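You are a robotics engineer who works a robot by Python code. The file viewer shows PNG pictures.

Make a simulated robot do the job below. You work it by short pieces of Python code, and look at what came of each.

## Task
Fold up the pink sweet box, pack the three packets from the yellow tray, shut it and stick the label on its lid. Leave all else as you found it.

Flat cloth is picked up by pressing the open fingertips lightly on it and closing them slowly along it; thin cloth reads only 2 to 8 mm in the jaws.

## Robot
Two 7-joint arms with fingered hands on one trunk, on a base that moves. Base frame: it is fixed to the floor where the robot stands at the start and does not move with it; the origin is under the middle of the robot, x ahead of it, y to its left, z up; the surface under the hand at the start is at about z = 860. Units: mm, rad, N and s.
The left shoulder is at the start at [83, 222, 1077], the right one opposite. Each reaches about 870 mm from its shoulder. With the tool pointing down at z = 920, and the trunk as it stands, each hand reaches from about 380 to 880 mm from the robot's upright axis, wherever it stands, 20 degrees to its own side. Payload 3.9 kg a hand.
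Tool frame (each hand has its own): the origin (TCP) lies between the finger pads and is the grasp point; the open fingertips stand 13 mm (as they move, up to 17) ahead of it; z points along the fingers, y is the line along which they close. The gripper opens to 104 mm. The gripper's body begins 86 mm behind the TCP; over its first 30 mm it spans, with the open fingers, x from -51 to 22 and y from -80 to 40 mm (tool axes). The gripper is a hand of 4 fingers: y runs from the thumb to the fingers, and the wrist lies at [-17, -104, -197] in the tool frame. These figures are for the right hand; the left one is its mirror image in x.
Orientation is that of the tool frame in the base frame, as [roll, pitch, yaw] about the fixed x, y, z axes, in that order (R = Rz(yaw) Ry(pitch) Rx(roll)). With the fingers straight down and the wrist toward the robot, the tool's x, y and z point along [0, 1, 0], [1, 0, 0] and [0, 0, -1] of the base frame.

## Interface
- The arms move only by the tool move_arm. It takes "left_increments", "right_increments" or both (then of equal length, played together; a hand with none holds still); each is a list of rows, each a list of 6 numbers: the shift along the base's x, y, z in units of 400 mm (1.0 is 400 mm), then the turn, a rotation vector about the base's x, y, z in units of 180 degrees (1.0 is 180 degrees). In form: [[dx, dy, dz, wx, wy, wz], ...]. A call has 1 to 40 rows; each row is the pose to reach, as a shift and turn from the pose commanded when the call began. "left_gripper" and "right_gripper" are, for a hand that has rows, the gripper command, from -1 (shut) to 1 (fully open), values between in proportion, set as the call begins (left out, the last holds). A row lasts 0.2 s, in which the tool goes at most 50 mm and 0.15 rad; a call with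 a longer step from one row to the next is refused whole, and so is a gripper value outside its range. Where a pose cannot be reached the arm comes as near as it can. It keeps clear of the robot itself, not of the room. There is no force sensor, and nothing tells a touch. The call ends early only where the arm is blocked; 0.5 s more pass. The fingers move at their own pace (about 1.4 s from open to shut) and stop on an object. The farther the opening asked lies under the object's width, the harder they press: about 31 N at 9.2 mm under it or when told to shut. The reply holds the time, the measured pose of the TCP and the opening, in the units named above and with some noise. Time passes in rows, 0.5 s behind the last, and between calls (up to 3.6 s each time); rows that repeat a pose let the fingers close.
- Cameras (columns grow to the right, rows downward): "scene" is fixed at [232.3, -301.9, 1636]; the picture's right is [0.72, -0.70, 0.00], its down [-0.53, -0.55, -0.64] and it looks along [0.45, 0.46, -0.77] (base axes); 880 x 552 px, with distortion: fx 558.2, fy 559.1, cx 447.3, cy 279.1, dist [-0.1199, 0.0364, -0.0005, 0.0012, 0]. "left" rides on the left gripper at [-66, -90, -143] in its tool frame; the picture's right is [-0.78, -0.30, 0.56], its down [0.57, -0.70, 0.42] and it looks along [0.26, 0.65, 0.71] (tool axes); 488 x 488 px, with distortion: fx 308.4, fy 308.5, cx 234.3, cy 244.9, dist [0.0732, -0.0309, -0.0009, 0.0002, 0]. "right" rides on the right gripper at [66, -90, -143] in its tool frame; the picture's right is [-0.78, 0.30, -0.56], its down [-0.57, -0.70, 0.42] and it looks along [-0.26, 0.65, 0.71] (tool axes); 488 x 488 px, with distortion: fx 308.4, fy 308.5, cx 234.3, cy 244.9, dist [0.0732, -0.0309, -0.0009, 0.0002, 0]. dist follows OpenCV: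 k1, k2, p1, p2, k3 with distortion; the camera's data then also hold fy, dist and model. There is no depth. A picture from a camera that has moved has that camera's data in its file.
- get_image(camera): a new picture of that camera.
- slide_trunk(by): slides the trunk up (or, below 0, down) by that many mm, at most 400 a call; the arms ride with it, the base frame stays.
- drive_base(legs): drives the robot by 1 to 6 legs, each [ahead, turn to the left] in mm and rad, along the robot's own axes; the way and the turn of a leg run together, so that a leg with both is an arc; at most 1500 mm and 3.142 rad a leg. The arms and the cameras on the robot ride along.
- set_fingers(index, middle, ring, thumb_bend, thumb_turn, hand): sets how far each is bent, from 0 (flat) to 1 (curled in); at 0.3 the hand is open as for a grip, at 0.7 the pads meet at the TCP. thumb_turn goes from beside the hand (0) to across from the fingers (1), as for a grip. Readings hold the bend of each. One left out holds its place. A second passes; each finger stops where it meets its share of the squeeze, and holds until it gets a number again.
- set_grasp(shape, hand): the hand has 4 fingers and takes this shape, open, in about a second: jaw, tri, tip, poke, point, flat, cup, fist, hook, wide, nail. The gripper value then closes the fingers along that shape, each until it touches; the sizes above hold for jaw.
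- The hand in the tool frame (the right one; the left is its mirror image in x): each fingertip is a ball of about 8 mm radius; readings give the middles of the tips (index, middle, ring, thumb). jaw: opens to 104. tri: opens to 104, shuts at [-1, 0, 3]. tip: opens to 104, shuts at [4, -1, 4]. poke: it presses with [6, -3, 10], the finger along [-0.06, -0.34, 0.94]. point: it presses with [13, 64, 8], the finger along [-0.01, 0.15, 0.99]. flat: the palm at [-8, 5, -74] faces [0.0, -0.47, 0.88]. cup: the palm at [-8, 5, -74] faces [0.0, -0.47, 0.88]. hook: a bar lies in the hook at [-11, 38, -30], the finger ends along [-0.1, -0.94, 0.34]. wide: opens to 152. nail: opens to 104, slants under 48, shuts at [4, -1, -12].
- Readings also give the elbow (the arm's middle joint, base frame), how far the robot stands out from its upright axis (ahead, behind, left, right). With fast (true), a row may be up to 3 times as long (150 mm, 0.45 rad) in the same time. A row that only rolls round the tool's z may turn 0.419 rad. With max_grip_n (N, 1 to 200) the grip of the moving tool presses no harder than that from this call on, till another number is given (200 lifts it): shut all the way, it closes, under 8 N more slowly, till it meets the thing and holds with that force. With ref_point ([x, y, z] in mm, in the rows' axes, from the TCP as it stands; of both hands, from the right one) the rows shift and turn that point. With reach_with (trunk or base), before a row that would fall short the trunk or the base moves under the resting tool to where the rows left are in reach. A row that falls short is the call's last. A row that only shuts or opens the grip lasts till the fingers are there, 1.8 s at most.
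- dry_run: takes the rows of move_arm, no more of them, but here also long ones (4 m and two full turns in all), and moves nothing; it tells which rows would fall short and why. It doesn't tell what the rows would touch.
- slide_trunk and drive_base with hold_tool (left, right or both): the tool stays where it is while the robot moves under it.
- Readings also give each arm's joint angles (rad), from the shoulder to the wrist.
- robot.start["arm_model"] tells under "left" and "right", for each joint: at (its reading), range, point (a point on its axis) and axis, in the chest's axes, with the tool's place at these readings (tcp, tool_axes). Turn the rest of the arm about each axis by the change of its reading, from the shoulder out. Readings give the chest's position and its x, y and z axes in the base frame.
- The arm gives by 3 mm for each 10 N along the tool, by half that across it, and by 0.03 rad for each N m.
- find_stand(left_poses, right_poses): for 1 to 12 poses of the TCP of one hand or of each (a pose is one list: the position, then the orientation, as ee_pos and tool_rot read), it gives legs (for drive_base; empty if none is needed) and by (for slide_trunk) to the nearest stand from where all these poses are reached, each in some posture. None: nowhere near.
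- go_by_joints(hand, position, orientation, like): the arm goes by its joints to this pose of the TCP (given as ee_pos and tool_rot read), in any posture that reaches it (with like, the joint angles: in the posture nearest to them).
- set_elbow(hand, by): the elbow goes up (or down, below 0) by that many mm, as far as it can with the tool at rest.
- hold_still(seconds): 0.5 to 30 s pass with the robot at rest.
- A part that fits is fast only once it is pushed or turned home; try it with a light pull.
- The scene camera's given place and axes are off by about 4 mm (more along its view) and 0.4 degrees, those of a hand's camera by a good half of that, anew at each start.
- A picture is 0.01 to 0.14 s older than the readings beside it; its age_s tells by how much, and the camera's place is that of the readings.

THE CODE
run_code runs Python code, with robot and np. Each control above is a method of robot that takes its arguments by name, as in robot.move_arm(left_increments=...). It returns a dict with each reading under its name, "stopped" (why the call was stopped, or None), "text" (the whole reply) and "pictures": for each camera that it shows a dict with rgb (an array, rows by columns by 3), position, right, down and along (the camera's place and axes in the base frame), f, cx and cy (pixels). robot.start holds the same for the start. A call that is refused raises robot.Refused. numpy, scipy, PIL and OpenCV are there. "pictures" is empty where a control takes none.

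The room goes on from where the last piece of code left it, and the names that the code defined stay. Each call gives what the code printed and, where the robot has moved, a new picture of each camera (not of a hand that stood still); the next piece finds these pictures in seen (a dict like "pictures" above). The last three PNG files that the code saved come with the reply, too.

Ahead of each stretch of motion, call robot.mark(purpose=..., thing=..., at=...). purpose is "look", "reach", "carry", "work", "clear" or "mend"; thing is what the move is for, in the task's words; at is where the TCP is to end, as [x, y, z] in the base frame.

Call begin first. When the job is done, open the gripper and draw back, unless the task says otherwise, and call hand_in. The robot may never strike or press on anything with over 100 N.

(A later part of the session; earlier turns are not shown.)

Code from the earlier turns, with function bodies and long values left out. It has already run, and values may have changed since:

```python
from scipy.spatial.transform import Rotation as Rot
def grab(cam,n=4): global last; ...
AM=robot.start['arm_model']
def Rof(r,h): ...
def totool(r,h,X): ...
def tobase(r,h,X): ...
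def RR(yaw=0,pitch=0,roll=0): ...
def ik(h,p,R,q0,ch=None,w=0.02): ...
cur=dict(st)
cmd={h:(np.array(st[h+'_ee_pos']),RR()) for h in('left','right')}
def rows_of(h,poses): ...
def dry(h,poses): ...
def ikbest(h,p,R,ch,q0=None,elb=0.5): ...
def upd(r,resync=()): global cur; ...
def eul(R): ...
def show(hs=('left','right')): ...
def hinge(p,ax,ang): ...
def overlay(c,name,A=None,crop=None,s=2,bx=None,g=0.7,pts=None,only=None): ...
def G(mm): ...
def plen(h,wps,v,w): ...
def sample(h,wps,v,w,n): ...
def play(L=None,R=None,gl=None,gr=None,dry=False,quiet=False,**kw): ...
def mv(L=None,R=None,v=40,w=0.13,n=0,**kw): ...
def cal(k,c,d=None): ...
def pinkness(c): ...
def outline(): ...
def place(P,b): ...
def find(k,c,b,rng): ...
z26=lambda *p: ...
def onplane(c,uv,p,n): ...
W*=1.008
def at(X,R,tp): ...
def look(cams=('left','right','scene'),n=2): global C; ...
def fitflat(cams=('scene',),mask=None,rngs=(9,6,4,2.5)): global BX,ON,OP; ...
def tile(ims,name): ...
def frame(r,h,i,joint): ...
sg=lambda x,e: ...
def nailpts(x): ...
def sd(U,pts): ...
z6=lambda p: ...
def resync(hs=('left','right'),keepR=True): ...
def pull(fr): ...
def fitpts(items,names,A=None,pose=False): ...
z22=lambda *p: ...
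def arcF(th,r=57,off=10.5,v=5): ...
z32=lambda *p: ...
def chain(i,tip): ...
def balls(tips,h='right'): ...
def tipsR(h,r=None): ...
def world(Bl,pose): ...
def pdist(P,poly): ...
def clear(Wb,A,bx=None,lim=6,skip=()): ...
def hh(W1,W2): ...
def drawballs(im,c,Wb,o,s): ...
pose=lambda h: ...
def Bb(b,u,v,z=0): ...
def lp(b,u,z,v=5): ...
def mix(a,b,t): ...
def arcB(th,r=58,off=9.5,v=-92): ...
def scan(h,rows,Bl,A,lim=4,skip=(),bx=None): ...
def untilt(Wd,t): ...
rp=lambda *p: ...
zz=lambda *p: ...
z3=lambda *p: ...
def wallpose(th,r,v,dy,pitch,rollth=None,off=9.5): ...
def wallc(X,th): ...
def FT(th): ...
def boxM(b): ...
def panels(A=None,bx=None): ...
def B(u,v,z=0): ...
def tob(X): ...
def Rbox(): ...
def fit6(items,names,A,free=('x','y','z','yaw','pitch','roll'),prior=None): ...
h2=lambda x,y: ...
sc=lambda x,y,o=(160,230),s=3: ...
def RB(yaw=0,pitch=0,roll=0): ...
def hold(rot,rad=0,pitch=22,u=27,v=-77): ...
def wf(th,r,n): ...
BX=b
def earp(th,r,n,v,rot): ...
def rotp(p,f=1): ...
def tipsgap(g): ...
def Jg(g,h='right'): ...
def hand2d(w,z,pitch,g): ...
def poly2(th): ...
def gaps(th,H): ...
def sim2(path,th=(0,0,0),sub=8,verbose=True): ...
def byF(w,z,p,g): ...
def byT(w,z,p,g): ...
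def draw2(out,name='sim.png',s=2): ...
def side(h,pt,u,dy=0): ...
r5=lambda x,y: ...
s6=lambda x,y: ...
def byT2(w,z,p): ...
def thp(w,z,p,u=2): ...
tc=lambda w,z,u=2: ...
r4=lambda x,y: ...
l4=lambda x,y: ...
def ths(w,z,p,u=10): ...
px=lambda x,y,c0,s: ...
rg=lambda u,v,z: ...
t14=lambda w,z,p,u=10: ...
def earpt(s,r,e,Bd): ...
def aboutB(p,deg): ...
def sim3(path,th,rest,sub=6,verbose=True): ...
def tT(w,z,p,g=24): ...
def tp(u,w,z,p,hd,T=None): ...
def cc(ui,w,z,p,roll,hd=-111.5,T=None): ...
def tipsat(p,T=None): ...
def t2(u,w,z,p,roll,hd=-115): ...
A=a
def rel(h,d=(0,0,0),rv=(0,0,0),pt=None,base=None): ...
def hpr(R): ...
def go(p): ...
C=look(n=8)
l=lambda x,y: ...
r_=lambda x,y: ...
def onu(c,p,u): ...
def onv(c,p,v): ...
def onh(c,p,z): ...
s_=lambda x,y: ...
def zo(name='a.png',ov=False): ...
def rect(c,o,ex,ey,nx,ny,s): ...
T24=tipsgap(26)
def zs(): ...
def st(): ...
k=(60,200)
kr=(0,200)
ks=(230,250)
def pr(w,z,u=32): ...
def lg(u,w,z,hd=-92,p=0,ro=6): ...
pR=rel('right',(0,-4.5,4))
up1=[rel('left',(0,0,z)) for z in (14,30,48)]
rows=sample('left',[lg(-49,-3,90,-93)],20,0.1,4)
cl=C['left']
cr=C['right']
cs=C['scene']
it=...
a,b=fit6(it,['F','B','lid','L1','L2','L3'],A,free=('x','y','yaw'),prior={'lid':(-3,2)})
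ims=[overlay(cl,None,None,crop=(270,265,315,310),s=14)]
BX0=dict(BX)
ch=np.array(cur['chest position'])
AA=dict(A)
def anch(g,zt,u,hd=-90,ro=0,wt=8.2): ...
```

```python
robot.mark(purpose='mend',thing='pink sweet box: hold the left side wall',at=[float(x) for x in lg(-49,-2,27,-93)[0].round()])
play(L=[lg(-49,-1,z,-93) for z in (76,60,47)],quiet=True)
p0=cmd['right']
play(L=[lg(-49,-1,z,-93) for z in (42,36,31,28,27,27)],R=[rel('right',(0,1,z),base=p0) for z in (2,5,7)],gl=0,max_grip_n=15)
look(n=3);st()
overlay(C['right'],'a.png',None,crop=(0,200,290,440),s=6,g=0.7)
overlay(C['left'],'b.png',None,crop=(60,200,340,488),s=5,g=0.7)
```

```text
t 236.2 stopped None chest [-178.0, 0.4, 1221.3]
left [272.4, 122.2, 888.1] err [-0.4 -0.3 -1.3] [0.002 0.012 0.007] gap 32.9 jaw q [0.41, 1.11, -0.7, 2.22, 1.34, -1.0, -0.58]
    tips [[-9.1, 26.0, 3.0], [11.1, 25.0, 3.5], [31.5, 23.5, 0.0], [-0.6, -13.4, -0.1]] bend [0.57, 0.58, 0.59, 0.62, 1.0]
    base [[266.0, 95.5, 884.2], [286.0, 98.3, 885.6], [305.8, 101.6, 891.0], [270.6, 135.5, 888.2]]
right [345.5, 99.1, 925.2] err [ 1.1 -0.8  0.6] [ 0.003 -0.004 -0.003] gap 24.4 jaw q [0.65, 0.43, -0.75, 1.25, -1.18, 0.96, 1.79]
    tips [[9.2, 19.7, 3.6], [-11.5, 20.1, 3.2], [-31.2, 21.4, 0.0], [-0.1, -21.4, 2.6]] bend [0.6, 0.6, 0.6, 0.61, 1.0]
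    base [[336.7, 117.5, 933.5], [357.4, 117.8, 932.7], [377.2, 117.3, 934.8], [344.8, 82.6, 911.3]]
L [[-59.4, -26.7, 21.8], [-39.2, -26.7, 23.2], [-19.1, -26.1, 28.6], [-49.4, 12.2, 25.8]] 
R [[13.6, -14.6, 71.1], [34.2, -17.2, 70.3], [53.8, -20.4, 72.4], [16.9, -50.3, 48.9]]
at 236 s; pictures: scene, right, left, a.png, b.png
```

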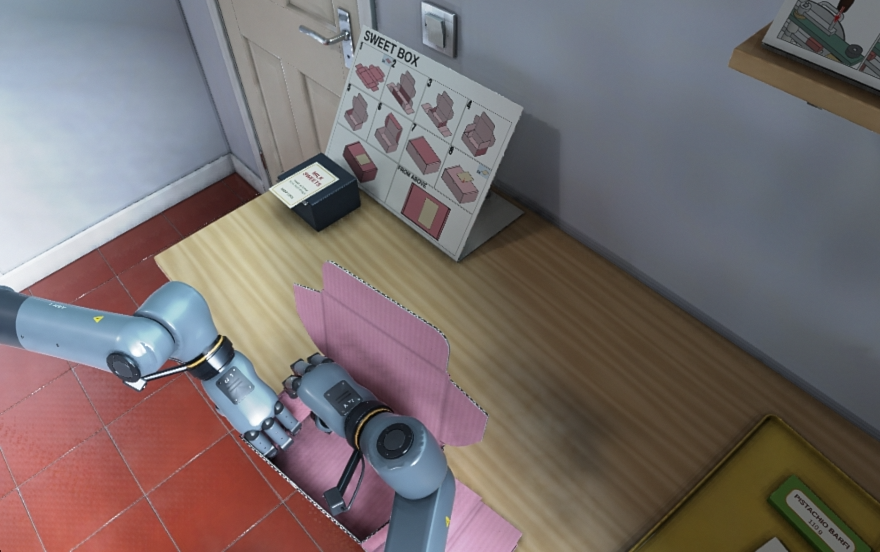

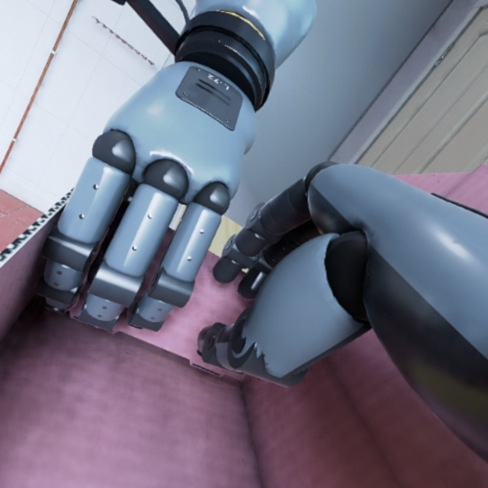

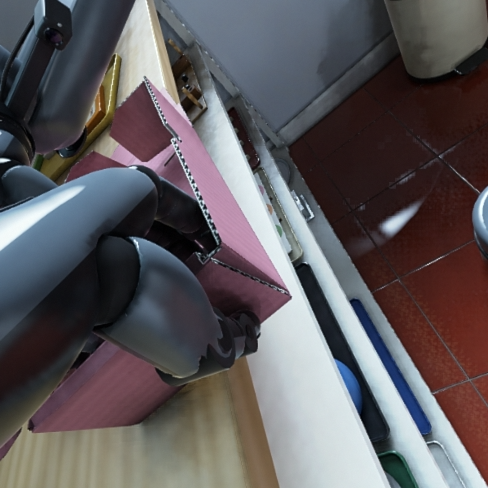

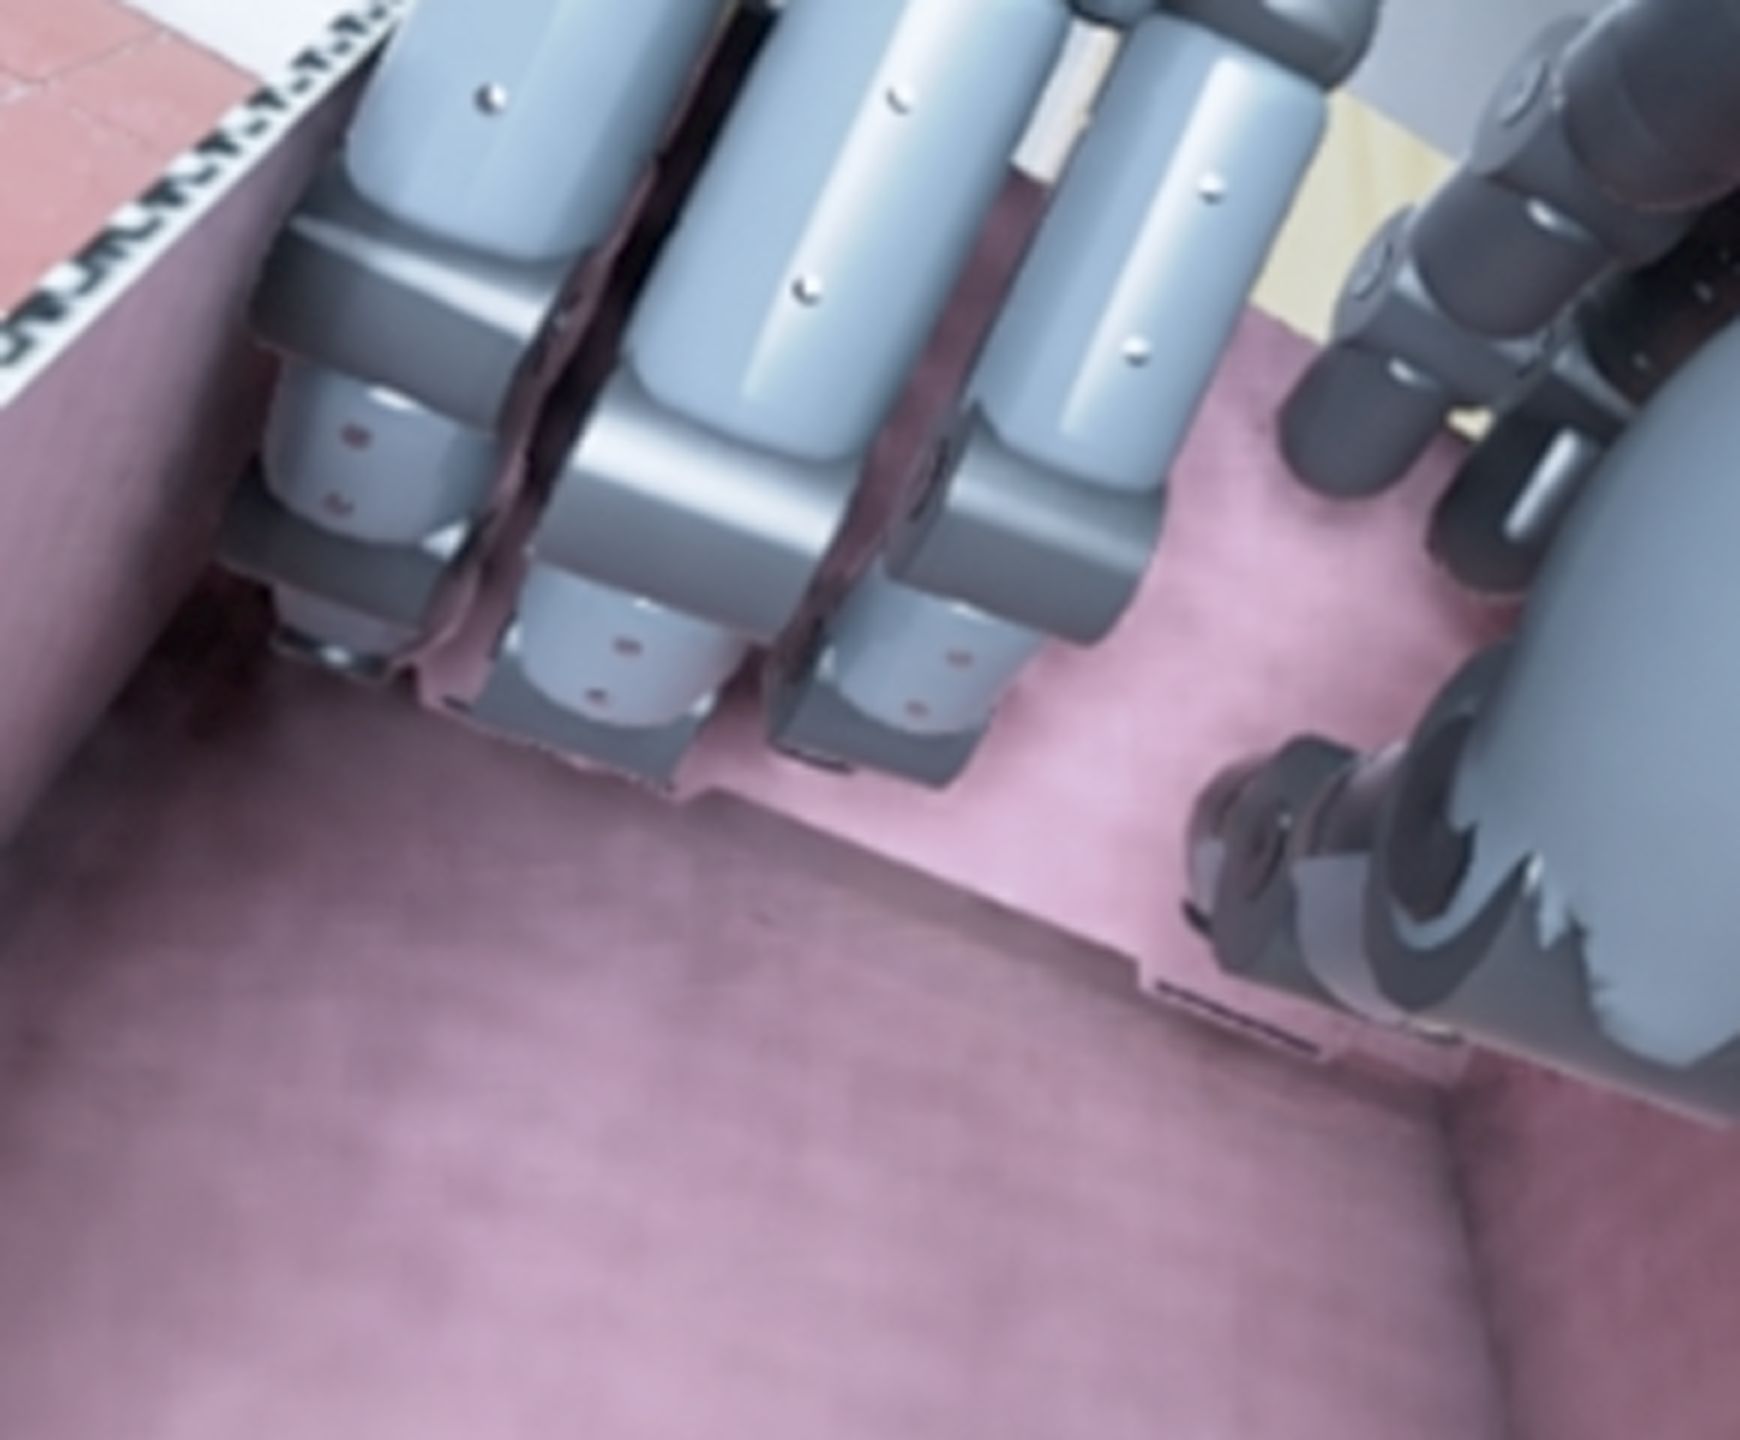

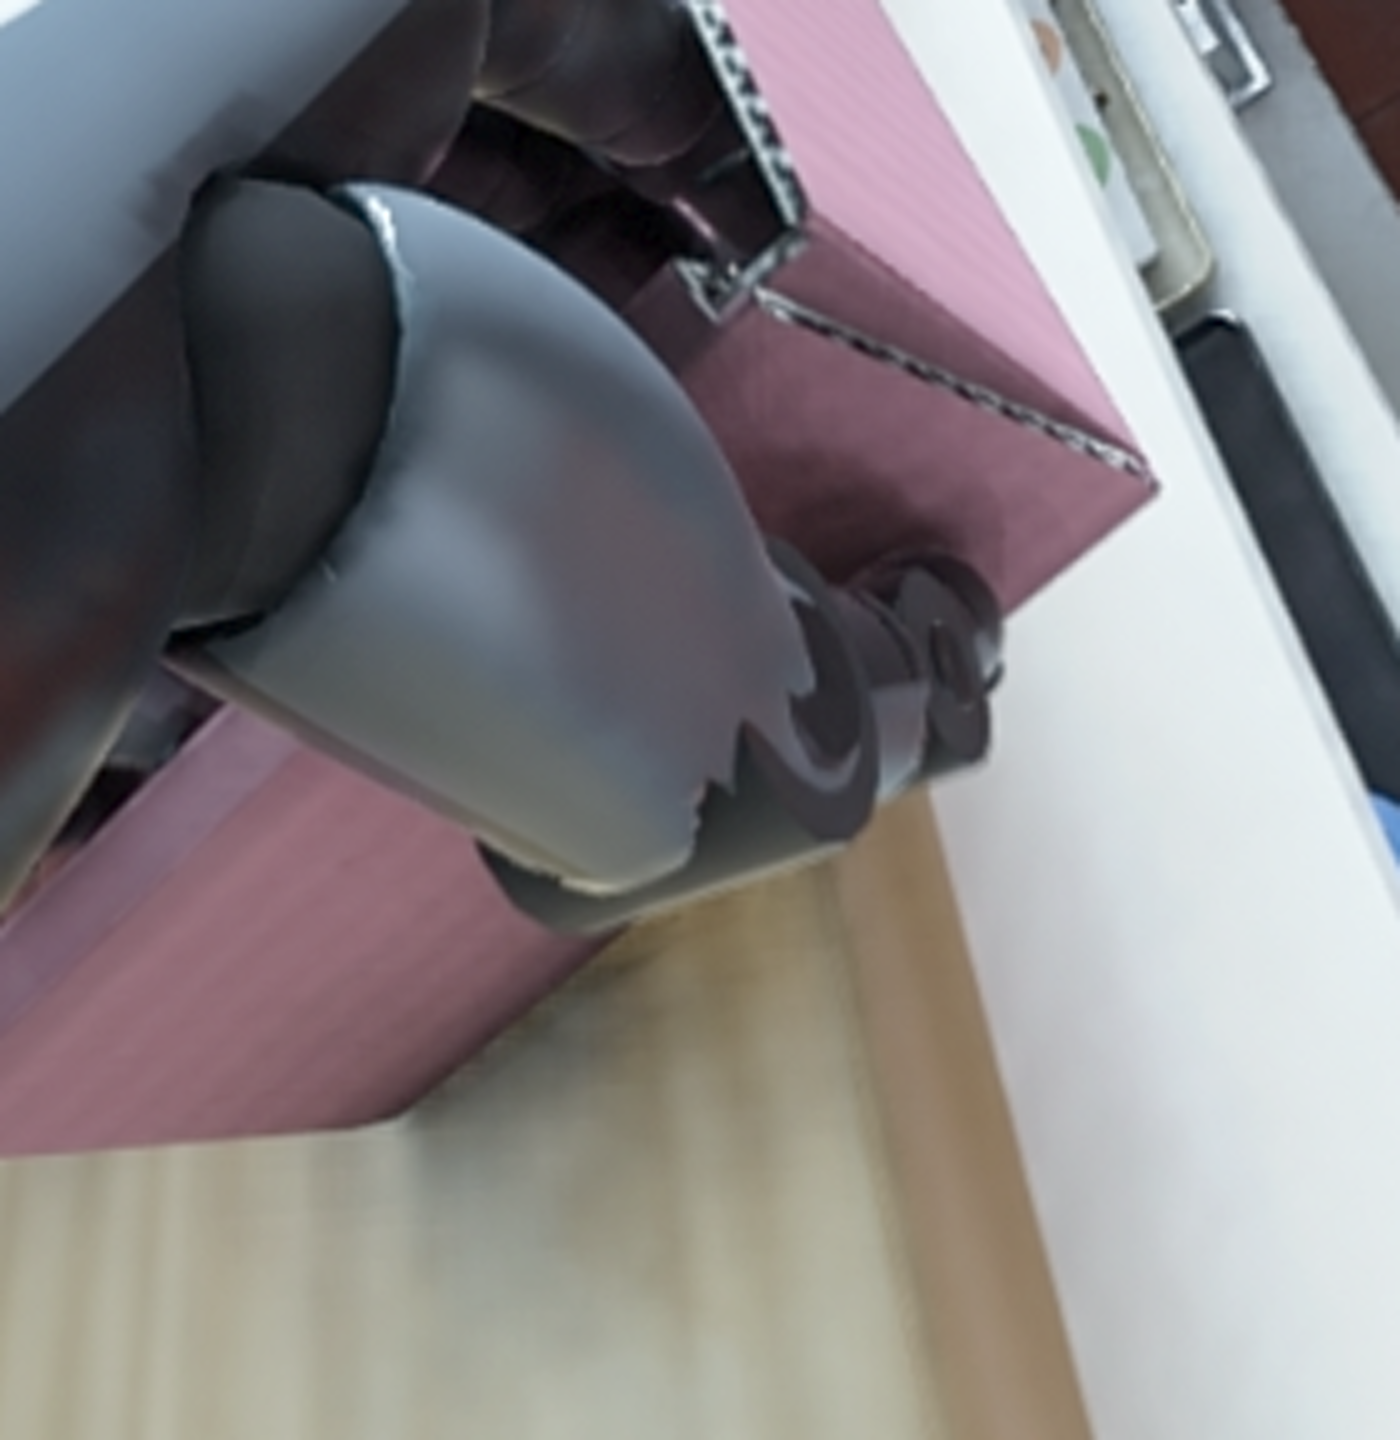

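```python
BX.update(x=339,y=19,yaw=9.5);A.update(F=82,B=83,L2=60,L3=105)
T70=tipsgap(70)
w1=rel('right',(-3,-22,26))
w2=at(B(5,-30,112),RB(88,22,0),T24[1])
w3=at(B(22,-160,112),RB(90,14,0),T70[2])
rows=sample('right',[w1,w2,w3],45,0.12,9)
scan('right',rows[:3],Jg(30),A,lim=6);scan('right',rows[3:],Jg(70),A,lim=8)
robot.mark(purpose='reach',thing='pink sweet box: right back ear',at=[float(x) for x in w3[0].round()])
if play(R=rows,dry=True):
    play(R=rows[:3],quiet=True) if False else None
    play(R=rows,gr=70);show(['left'])
look(n=3)
tile([overlay(C['left'],None,A,s=2,only=['L1','L2','F','FR']),overlay(C['right'],None,A,s=2,g=1.2,only=['B','F','FR','BR','R1','L3'])],'a.png')
overlay(C['scene'],'c.png',A,crop=(230,250,550,552),s=4,only=['B','lid','DL','DR','F','R1','FR','BR','L3'])
```

```text
every row is in reach
t 238.9 stopped None chest [-178.0, 0.5, 1220.9]
right [362.4, -181.9, 968.6] err [1.1 1.  2.4] [ 0.001  0.    -0.001] gap 73.4 jaw q [0.68, 0.96, -0.62, 1.26, -1.11, 1.47, 1.6]
    tips [[11.4, 43.2, 3.5], [-11.0, 42.7, 4.3], [-33.4, 41.8, 0.2], [-0.4, -44.7, 2.8]] bend [0.43, 0.43, 0.43, 0.41, 0.99]
    base [[344.1, -141.6, 975.7], [366.3, -138.2, 974.8], [388.7, -136.4, 978.6], [369.8, -223.9, 955.0]]
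t 238.9 stopped None chest [-178.0, 0.5, 1220.9]
left [273.2, 121.4, 886.7] err [ 0.4 -1.1 -2.7] [0.002 0.012 0.007] gap 24.6 jaw q [0.41, 1.11, -0.71, 2.22, 1.34, -1.0, -0.58]
    tips [[-9.6, 22.0, 4.7], [11.2, 21.3, 3.9], [31.5, 18.9, 0.2], [0.2, -12.5, 0.8]] bend [0.59, 0.61, 0.62, 0.63, 1.0]
    base [[266.1, 98.7, 881.1], [286.6, 101.2, 883.8], [306.2, 105.4, 889.4], [272.3, 133.9, 886.0]]
at 239 s; pictures: scene, right, left, a.png, c.png
```

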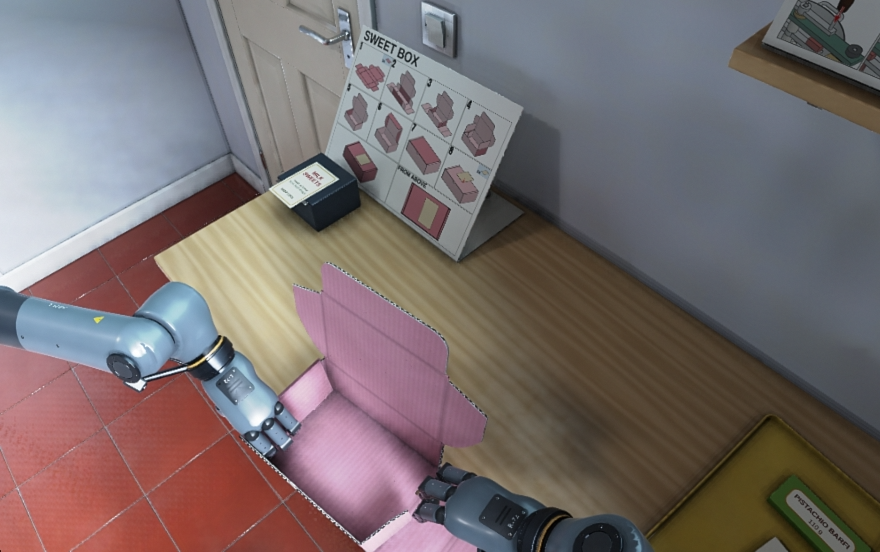

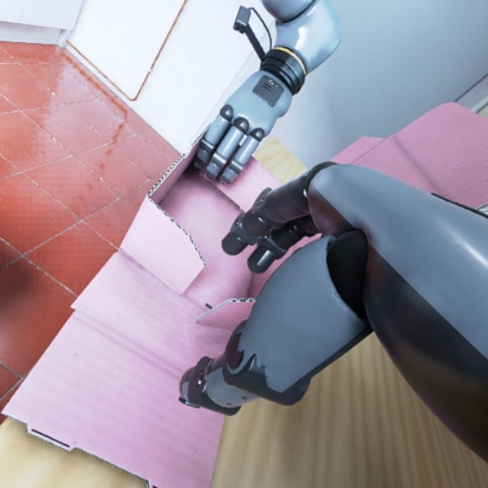

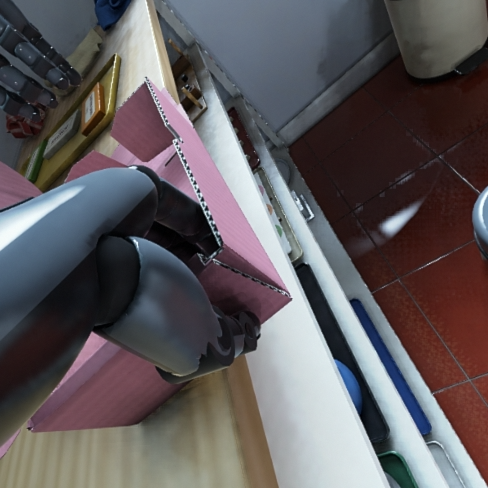

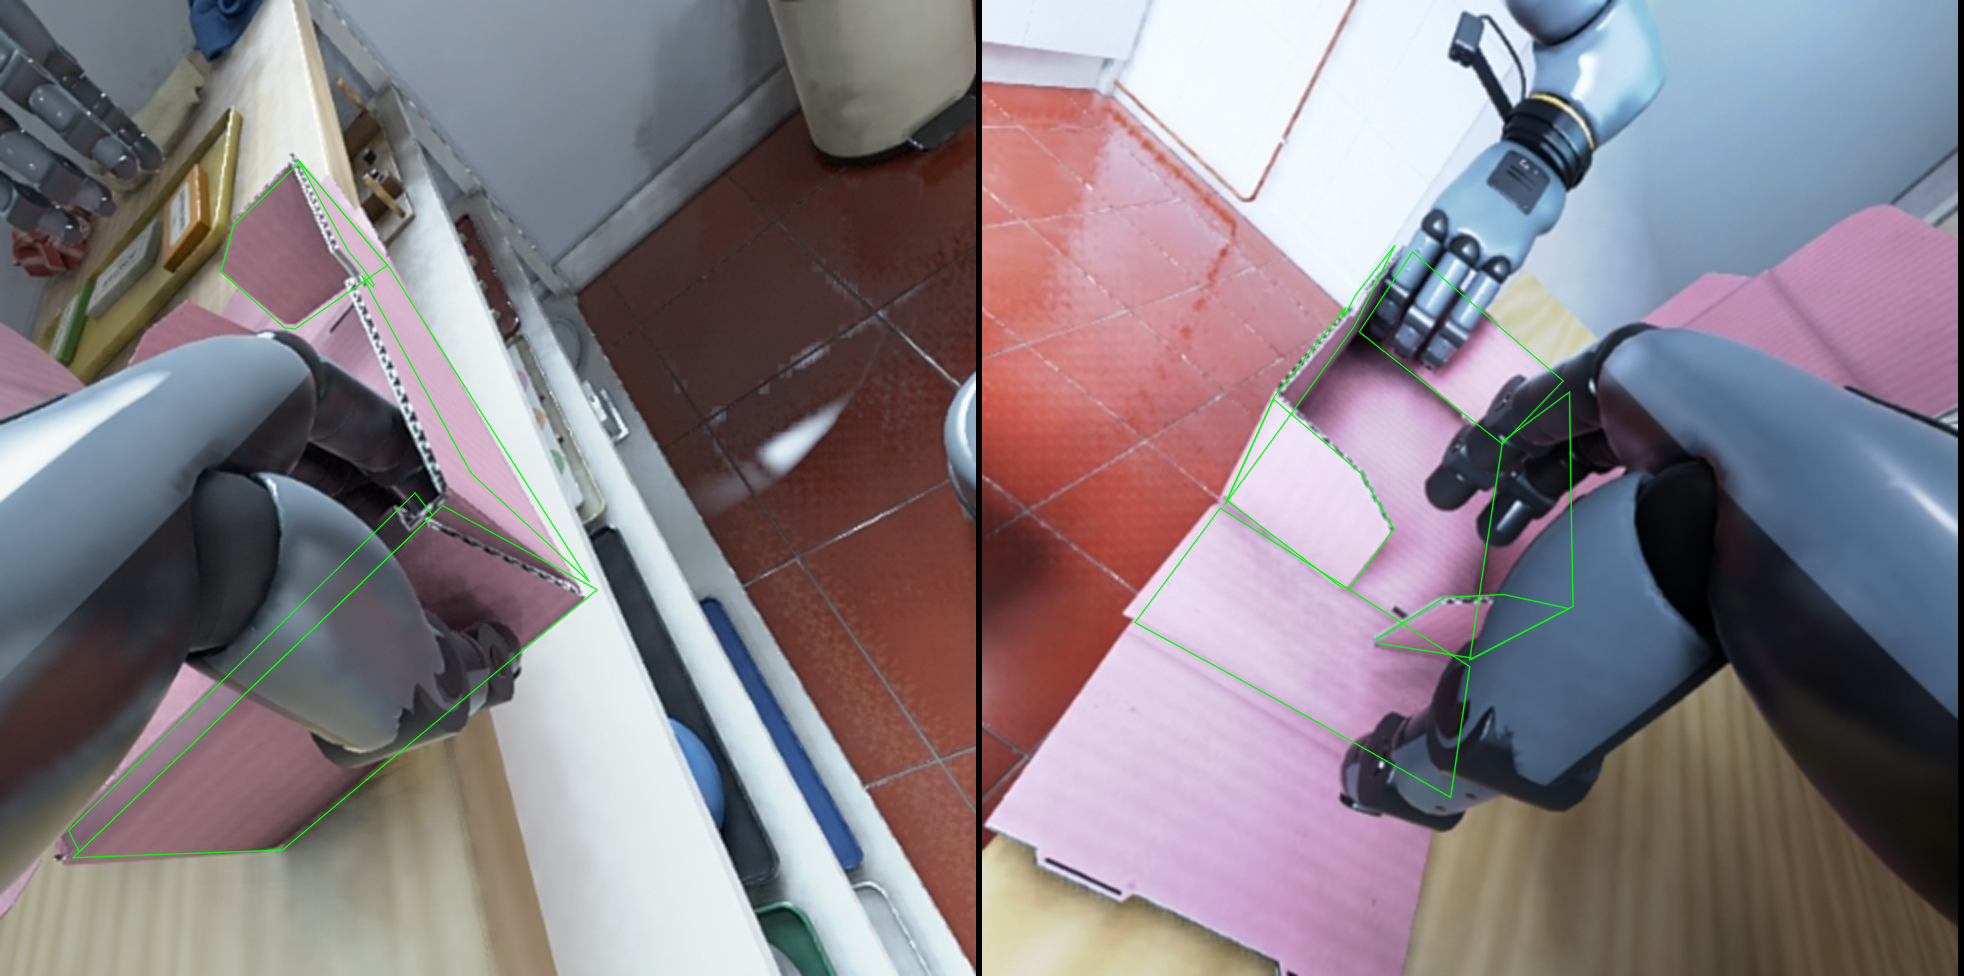

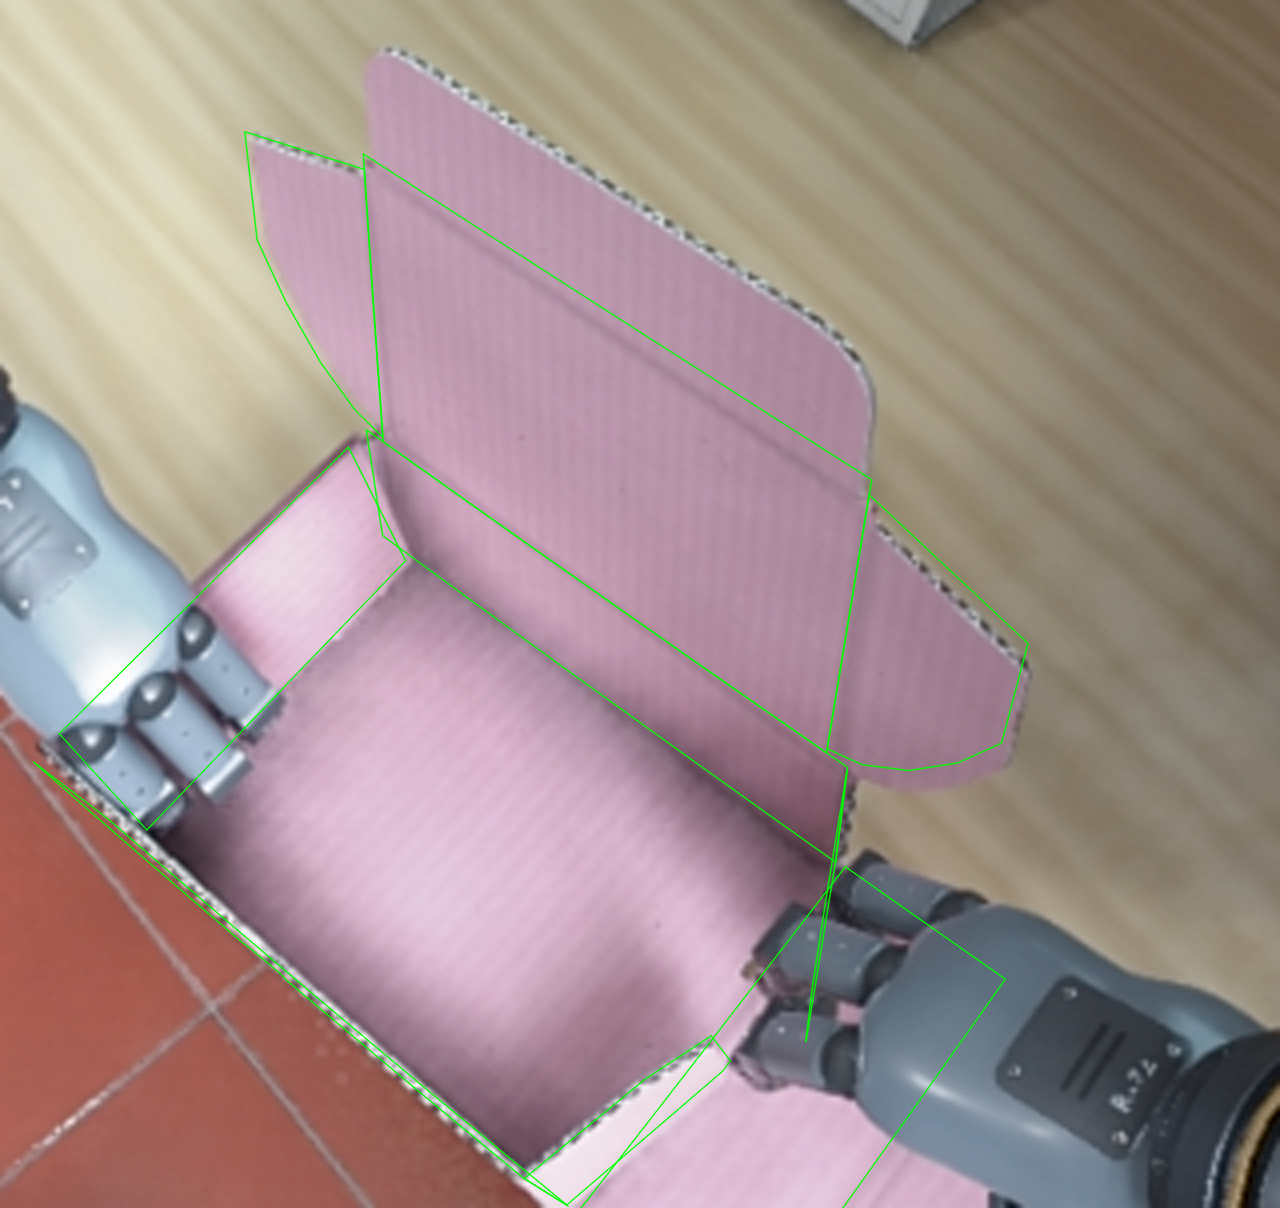

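```python
cl=C['left'];cr=C['right'];cs=C['scene'];z0=(0,0)
it=[(cl,'L1',0,px(582,597,z0,2)),(cl,'L1',1,px(425,519,z0,2)),(cl,'F',2,px(442,492,z0,2)),(cl,'L1',2,px(62,861,z0,2)),(cl,'L1',3,px(283,850,z0,2)),(cl,'F',8,px(293,156,z0,2)),
    (cr,'F',8,px(1277-982,395,z0,2)),(cr,'FR',3,px(1392-982,527,z0,2)),(cr,'BR',3,px(1441-982,601,z0,2)),(cr,'R1',1,px(1125-982,612,z0,2)),(cr,'R3',1,px(988-982,823,z0,2)),(cs,'L3',2,px(410,560,ks,4)),
    (cs,'DL',5,px(248,138,ks,4)),(cs,'DR',5,px(1030,665,ks,4)),(cs,'DR',4,px(1008,762,ks,4)),(cs,'F',8,px(522,1172,ks,4)),(cs,'B',3,px(852,778,ks,4))]
a,b=fit6(it,['F','B','lid','L1','L3','FR','BR'],A,free=('x','y','z','yaw','pitch','roll'),prior={'lid':(-3,2)})
a,b=fit6(it,['F','B','lid','L1','L3','FR','BR'],A,free=('x','y','yaw'),prior={'lid':(-3,2)})
BX.update(b);A.update(a);st()
def carry(pose,b0,b1,t):
    dy=np.radians(b1['yaw']-b0['yaw'])*t;Q=Rot.from_euler('z',dy).as_matrix()
    c0=np.array([b0['x'],b0['y'],0]);c1=c0+t*(np.array([b1['x'],b1['y'],0])-c0)
    return (c1+Q@(pose[0]-c0),Q@pose[1])
b0=dict(BX);b1=dict(BX);b1.update(x=348,y=14,yaw=-12)
ts=[.08,.22,.4,.6,.78,.92,1]
Lr=[carry((cmd['left'][0]+[0,0,1],cmd['left'][1]),b0,b1,t) for t in ts];Rr=[carry(cmd['right'],b0,b1,t) for t in ts]
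print(Lr[-1][0],Rr[-1][0]);play(L=Lr,R=Rr,dry=True)
```

```text
{'F': 84.0, 'B': 82.8, 'lid': -0.4, 'L1': 89.4, 'L3': 105.0, 'FR': 78.5, 'BR': 60.4} {'x': 339.2, 'y': 19.1, 'z': 863.2, 'yaw': 8.2, 'pitch': 1.0, 'roll': 0.5} res [2.6 0.8 1.6 0.8 3.8 1.7 1.4 1.1 0.6 1.4 1.7 0.9 2.3 0.9 1.7 0.5 0.8]
{'F': 83.9, 'B': 83.1, 'lid': -1.3, 'L1': 89.9, 'L3': 106.9, 'FR': 78.8, 'BR': 60.5} {'x': 340.6, 'y': 18.1, 'z': 862.4, 'yaw': 8.1, 'pitch': 0.0, 'roll': 0.0} res [2.8 3.1 4.7 2.8 5.  2.8 0.4 1.2 0.6 2.6 3.  1.5 1.9 1.4 1.8 0.2 0.8]
L [[-62.4, -25.2, 18.7], [-41.8, -25.5, 21.4], [-21.8, -24.1, 27.0], [-51.3, 8.8, 23.6]] 
R [[-19.0, -274.0, 113.3], [3.4, -273.8, 112.4], [25.8, -275.2, 116.2], [-5.2, -359.2, 92.6]]
[320.14500781 135.27299215 890.4       ] [ 298.29282385 -181.87949665  966.21117163]
every row is in reach
at 239 s; pictures: scene
```

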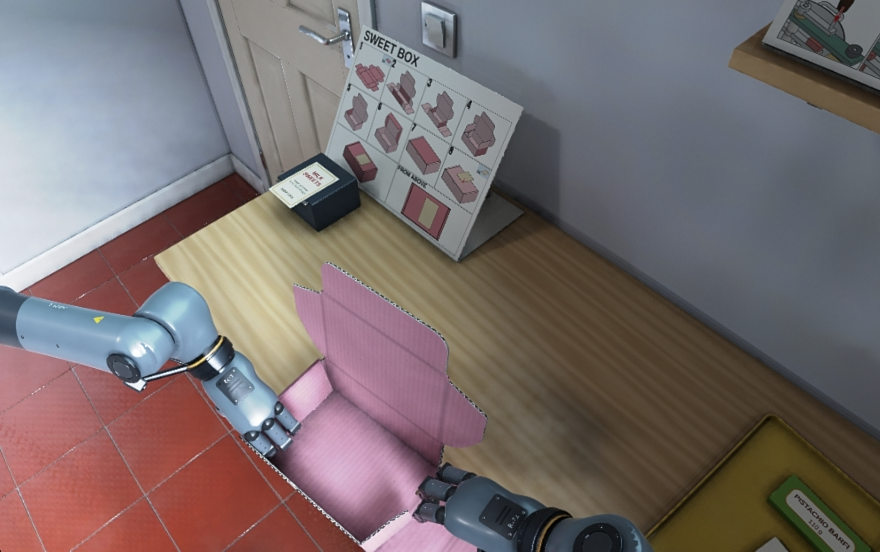

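```python
b1.update(x=342,y=16,yaw=-7)
ts=[.1,.3,.55,.78,.93,1]
Lr=[carry((cmd['left'][0]+[0,0,1.5],cmd['left'][1]),b0,b1,t) for t in ts];Rr=[carry(cmd['right'],b0,b1,t) for t in ts]
robot.mark(purpose='carry',thing='pink sweet box',at=[float(x) for x in Lr[-1][0].round()])
play(L=Lr,R=Rr)
BX.update(b1)
look(n=3)
tile([overlay(C['left'],None,A,s=2,only=['L1','L2','F','FR']),overlay(C['right'],None,A,s=2,g=1.2,only=['B','F','FR','BR','R1','L3'])],'a.png')
overlay(C['scene'],'c.png',A,crop=(230,250,550,552),s=4,only=['B','lid','DL','DR','F','R1','FR','BR','L3'])
```

```text
t 241.2 stopped None chest [-177.1, 1.1, 1222.1]
left [302.3, 133.2, 889.3] err [-1.4 -1.2 -1.6] [0.004 0.009 0.009] gap 22.6 jaw q [0.54, 1.04, -0.7, 2.02, 1.6, -1.16, -0.97]
    tips [[-9.0, 21.5, 4.4], [11.2, 19.9, 2.7], [31.5, 18.9, 0.2], [1.5, -11.8, 2.1]] bend [0.6, 0.61, 0.62, 0.63, 1.0]
    base [[290.3, 113.5, 884.0], [310.2, 111.7, 887.6], [330.0, 109.3, 892.0], [306.0, 144.5, 887.4]]
right [310.5, -182.0, 966.1] err [ 0.9  1.5 -0.1] [0.003 0.001 0.001] gap 73.4 jaw q [0.37, 1.14, -0.47, 1.66, -1.12, 1.18, 1.85]
    tips [[11.4, 43.2, 3.5], [-11.0, 42.7, 4.3], [-33.4, 41.8, 0.2], [-0.4, -44.7, 2.8]] bend [0.43, 0.43, 0.43, 0.41, 0.99]
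    base [[303.3, -138.4, 973.3], [325.5, -140.8, 972.4], [347.7, -144.8, 976.1], [306.8, -224.5, 952.4]]
at 241 s; pictures: scene, right, left, a.png, c.png
```

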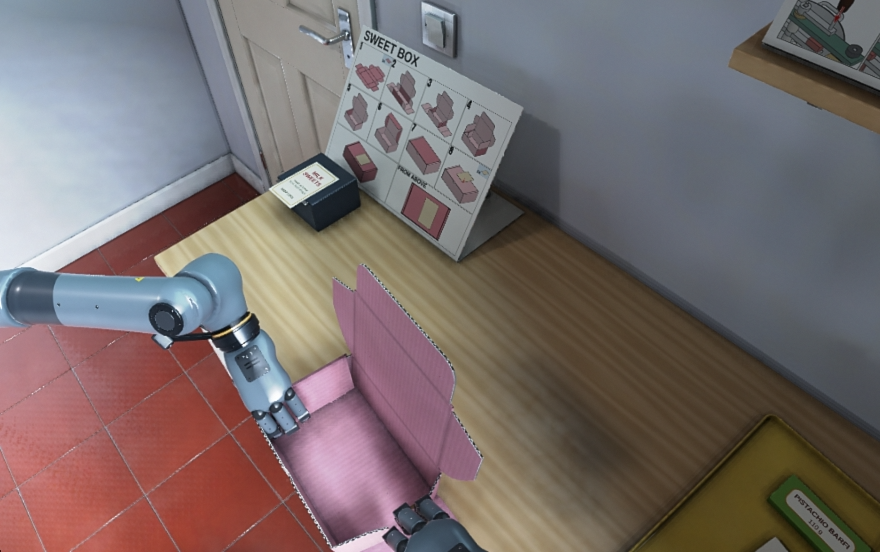

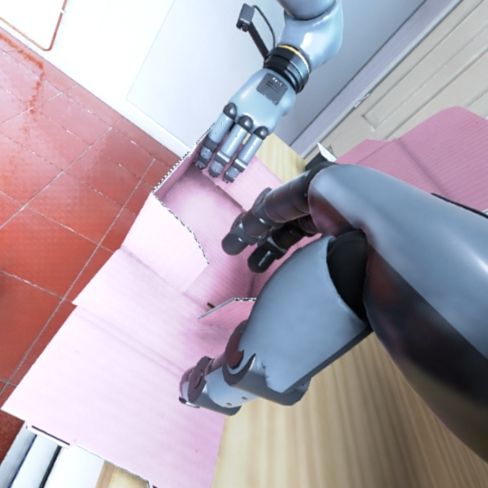

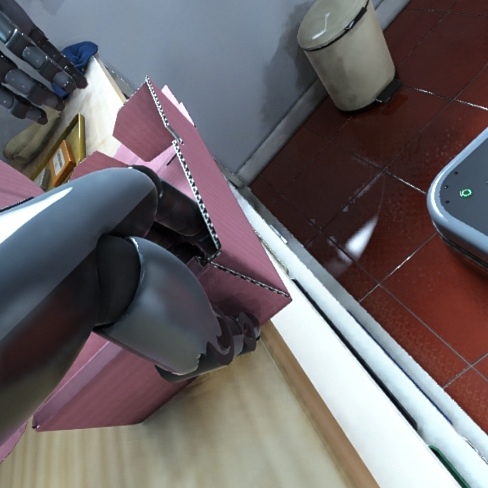

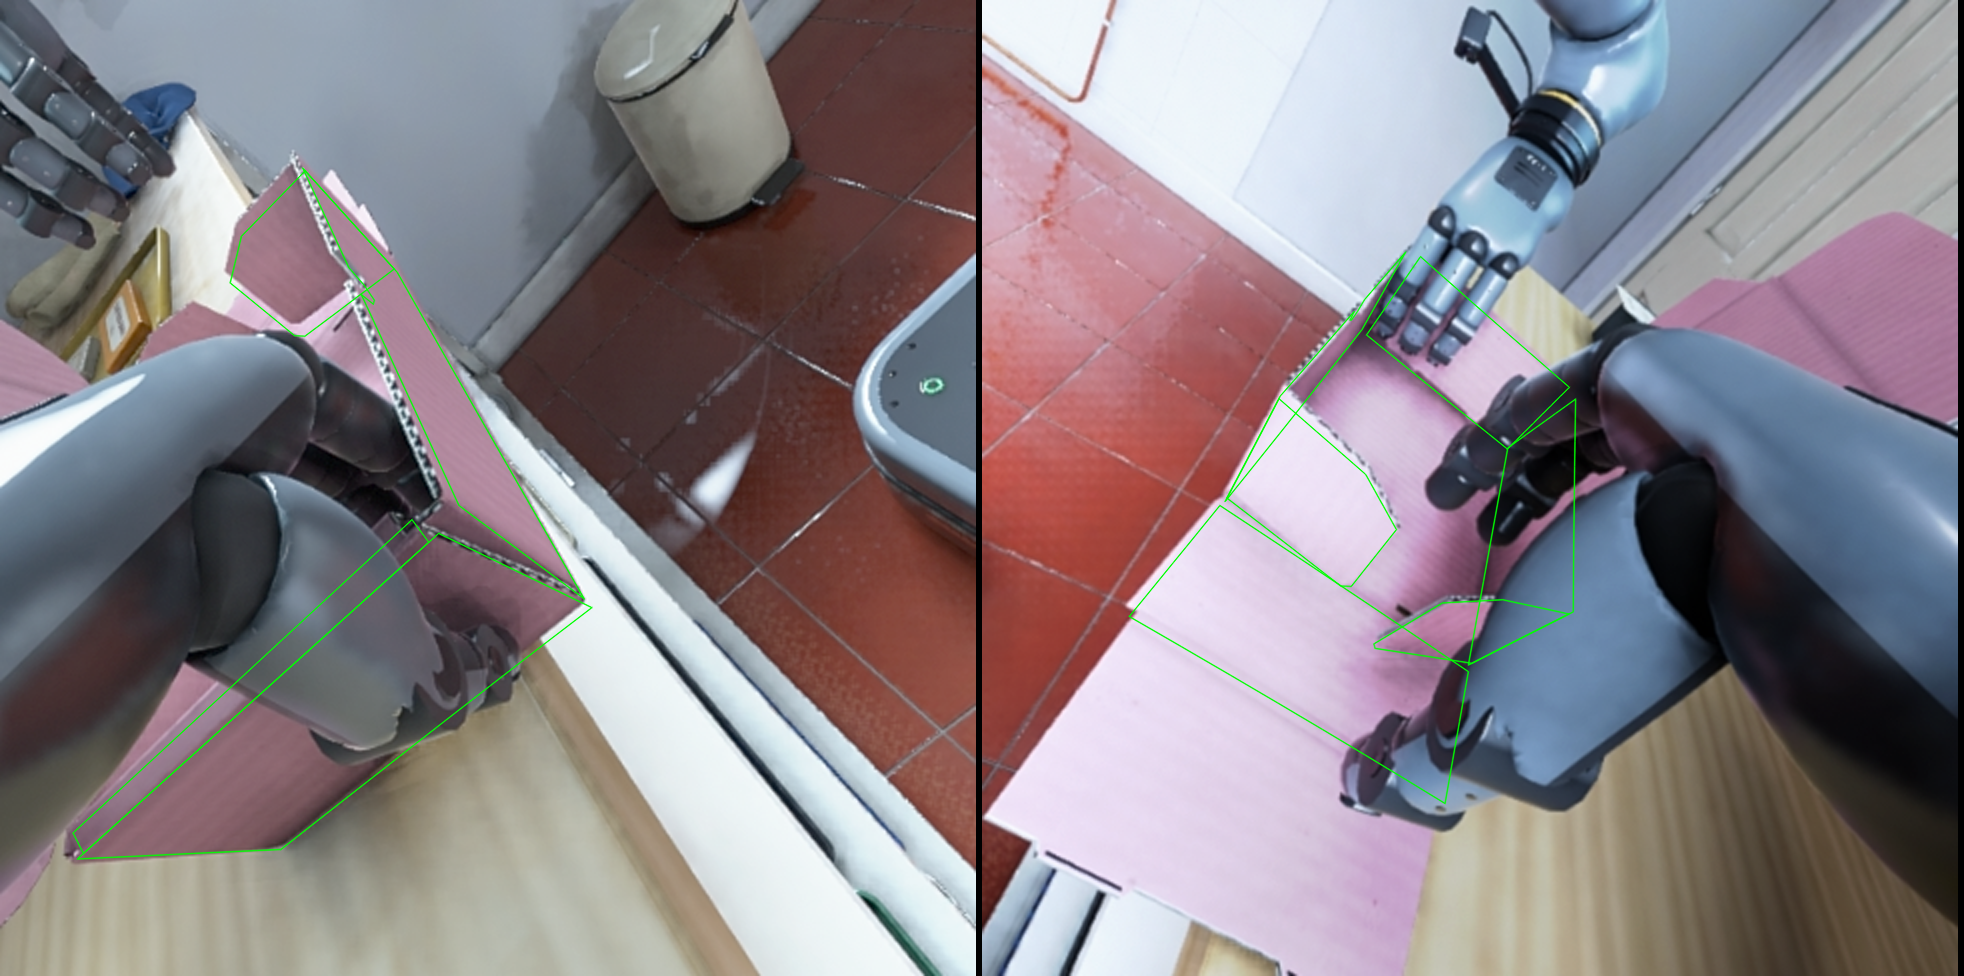

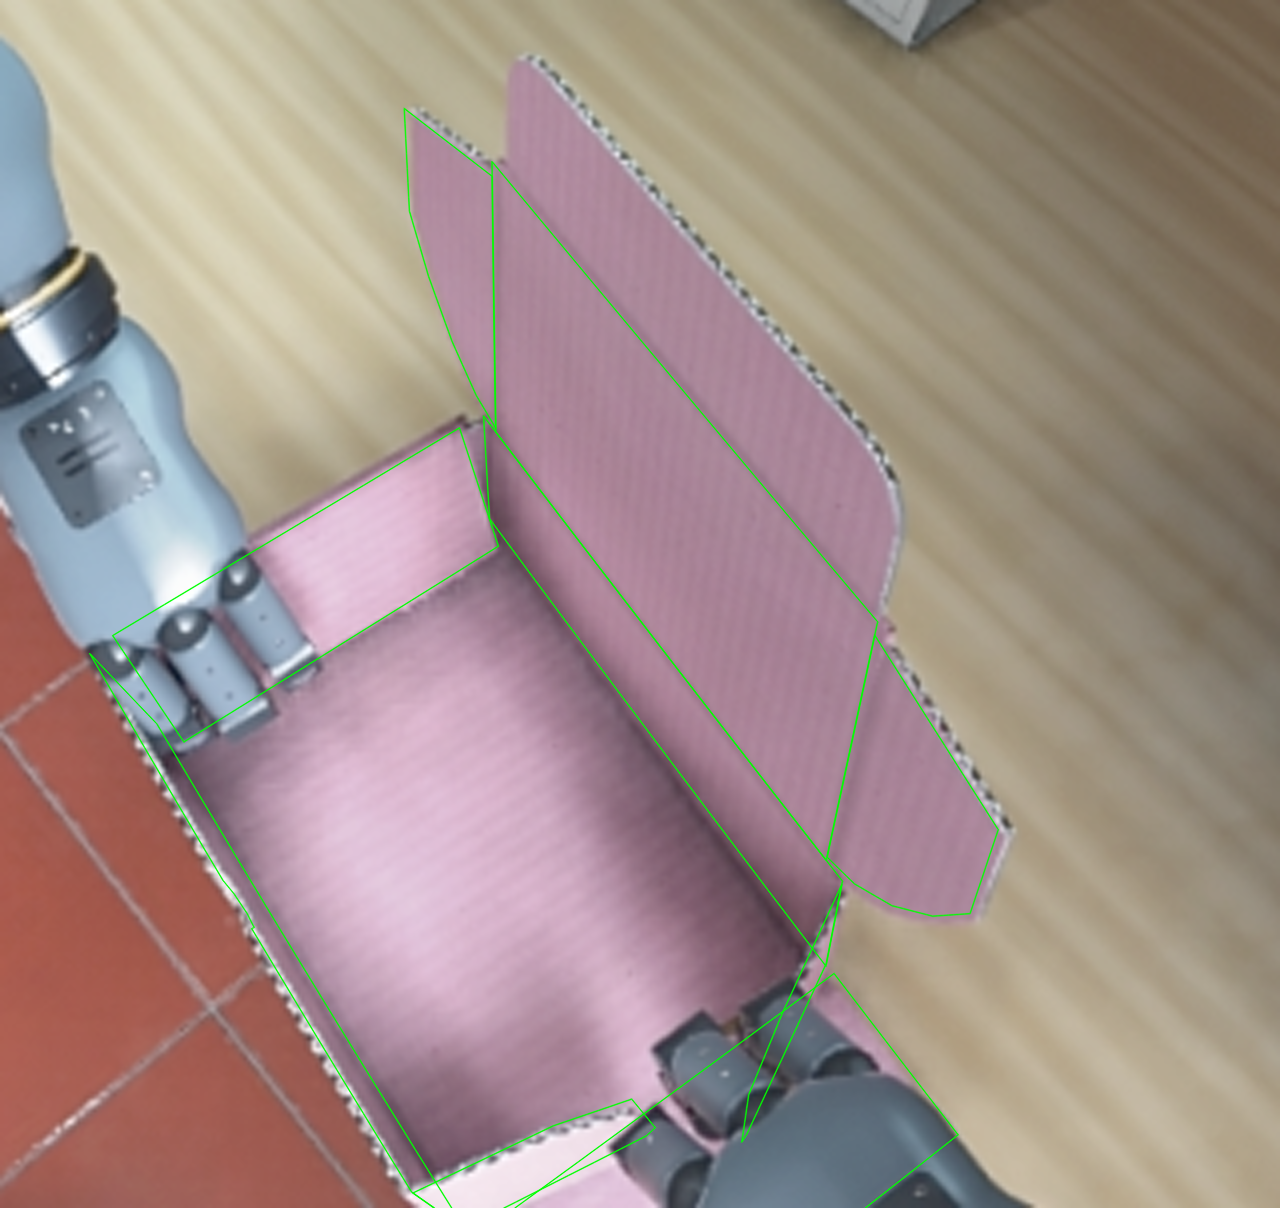

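```python
cl=C['left'];cr=C['right'];cs=C['scene']
it=[(cl,'L1',0,px(583,598,z0,2)),(cl,'L1',1,px(421,524,z0,2)),(cl,'F',2,px(438,497,z0,2)),(cl,'L1',2,px(72,860,z0,2)),(cl,'L1',3,px(283,848,z0,2)),(cl,'F',8,px(293,153,z0,2)),
    (cr,'F',8,px(1286-982,383,z0,2)),(cr,'FR',3,px(1398-982,526,z0,2)),(cr,'BR',3,px(1445-982,600,z0,2)),(cr,'R1',1,px(1128-982,605,z0,2)),(cr,'R3',1,px(985-982,817,z0,2)),(cs,'L3',2,px(497,553,ks,4)),
    (cs,'DL',5,px(412,108,ks,4)),(cs,'DR',5,px(1012,829,ks,4)),(cs,'DR',4,px(980,917,ks,4)),(cs,'F',8,px(412,1192,ks,4)),(cs,'B',3,px(845,885,ks,4))]
a,b=fit6(it,['F','B','lid','L1','L3','FR','BR'],A,free=('x','y','z','yaw','pitch','roll'),prior={'lid':(-2,1.5)})
print(panels(a,b)['base'].round(1))
BX.update(x=b['x'],y=b['y'],yaw=b['yaw']);A.update(a);st()
def rg(u,v,z,hd=90,p=14,ro=0,T=T70[2]): return at(B(u,v,z),RB(hd,p,ro),T)
pts=[(33,-149,80),(33,-148,57),(30,-130,56),(25,-108,56),(31,-85,56),(44,-69,56),(50,-64,56)]
for pt in pts:
    d=np.array([pt[0]-80,pt[1]+111.6]);e=np.degrees(np.arctan2(-d[0],-d[1]))+np.degrees(np.arcsin(8.5/np.linalg.norm(d)))
    aa=dict(A);aa['BR']=max(61,e)
    print(pt,round(e),round(np.linalg.norm(d)),clear(world(Jg(70),rg(*pt)),aa,None,5))
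```

```text
{'F': 83.5, 'B': 83.1, 'lid': -0.9, 'L1': 89.7, 'L3': 103.7, 'FR': 77.3, 'BR': 60.4} {'x': 339.9, 'y': 16.4, 'z': 865.7, 'yaw': -7.0, 'pitch': 2.1, 'roll': 0.2} res [1.5 2.1 1.4 0.2 1.  2.3 1.3 0.  0.4 0.3 2.6 0.4 1.2 1.3 1.8 1.6 1.2]
[[ 252.6  -89.1  868. ]
 [ 281.   139.9  868.8]
 [ 427.2  121.9  863.4]
 [ 398.8 -107.2  862.6]]
L [[-61.2, -25.1, 21.6], [-41.2, -24.5, 25.2], [-21.2, -24.4, 29.6], [-49.4, 7.6, 25.0]] 
R [[-17.3, -273.5, 110.9], [5.1, -273.2, 110.0], [27.5, -274.4, 113.7], [-3.3, -358.5, 90.0]]
(33, -149, 80) 60 60 {}
(33, -148, 57) 60 59 {'BR': ('middleT', -1.4)}
(30, -130, 56) 79 53 {'FR': ('indexT', -6.5), 'BR': ('middle2', -5.4)}
(25, -108, 56) 103 55 {'BR': ('ring2', -2.1)}
(31, -85, 56) 127 56 {'BR': ('ring2', -0.8)}
(44, -69, 56) 149 56 {'BR': ('ring2', -0.3)}
(50, -64, 56) 156 56 {'BR': ('ring2', -0.1)}
at 241 s; pictures: none, as the robot has not moved
```

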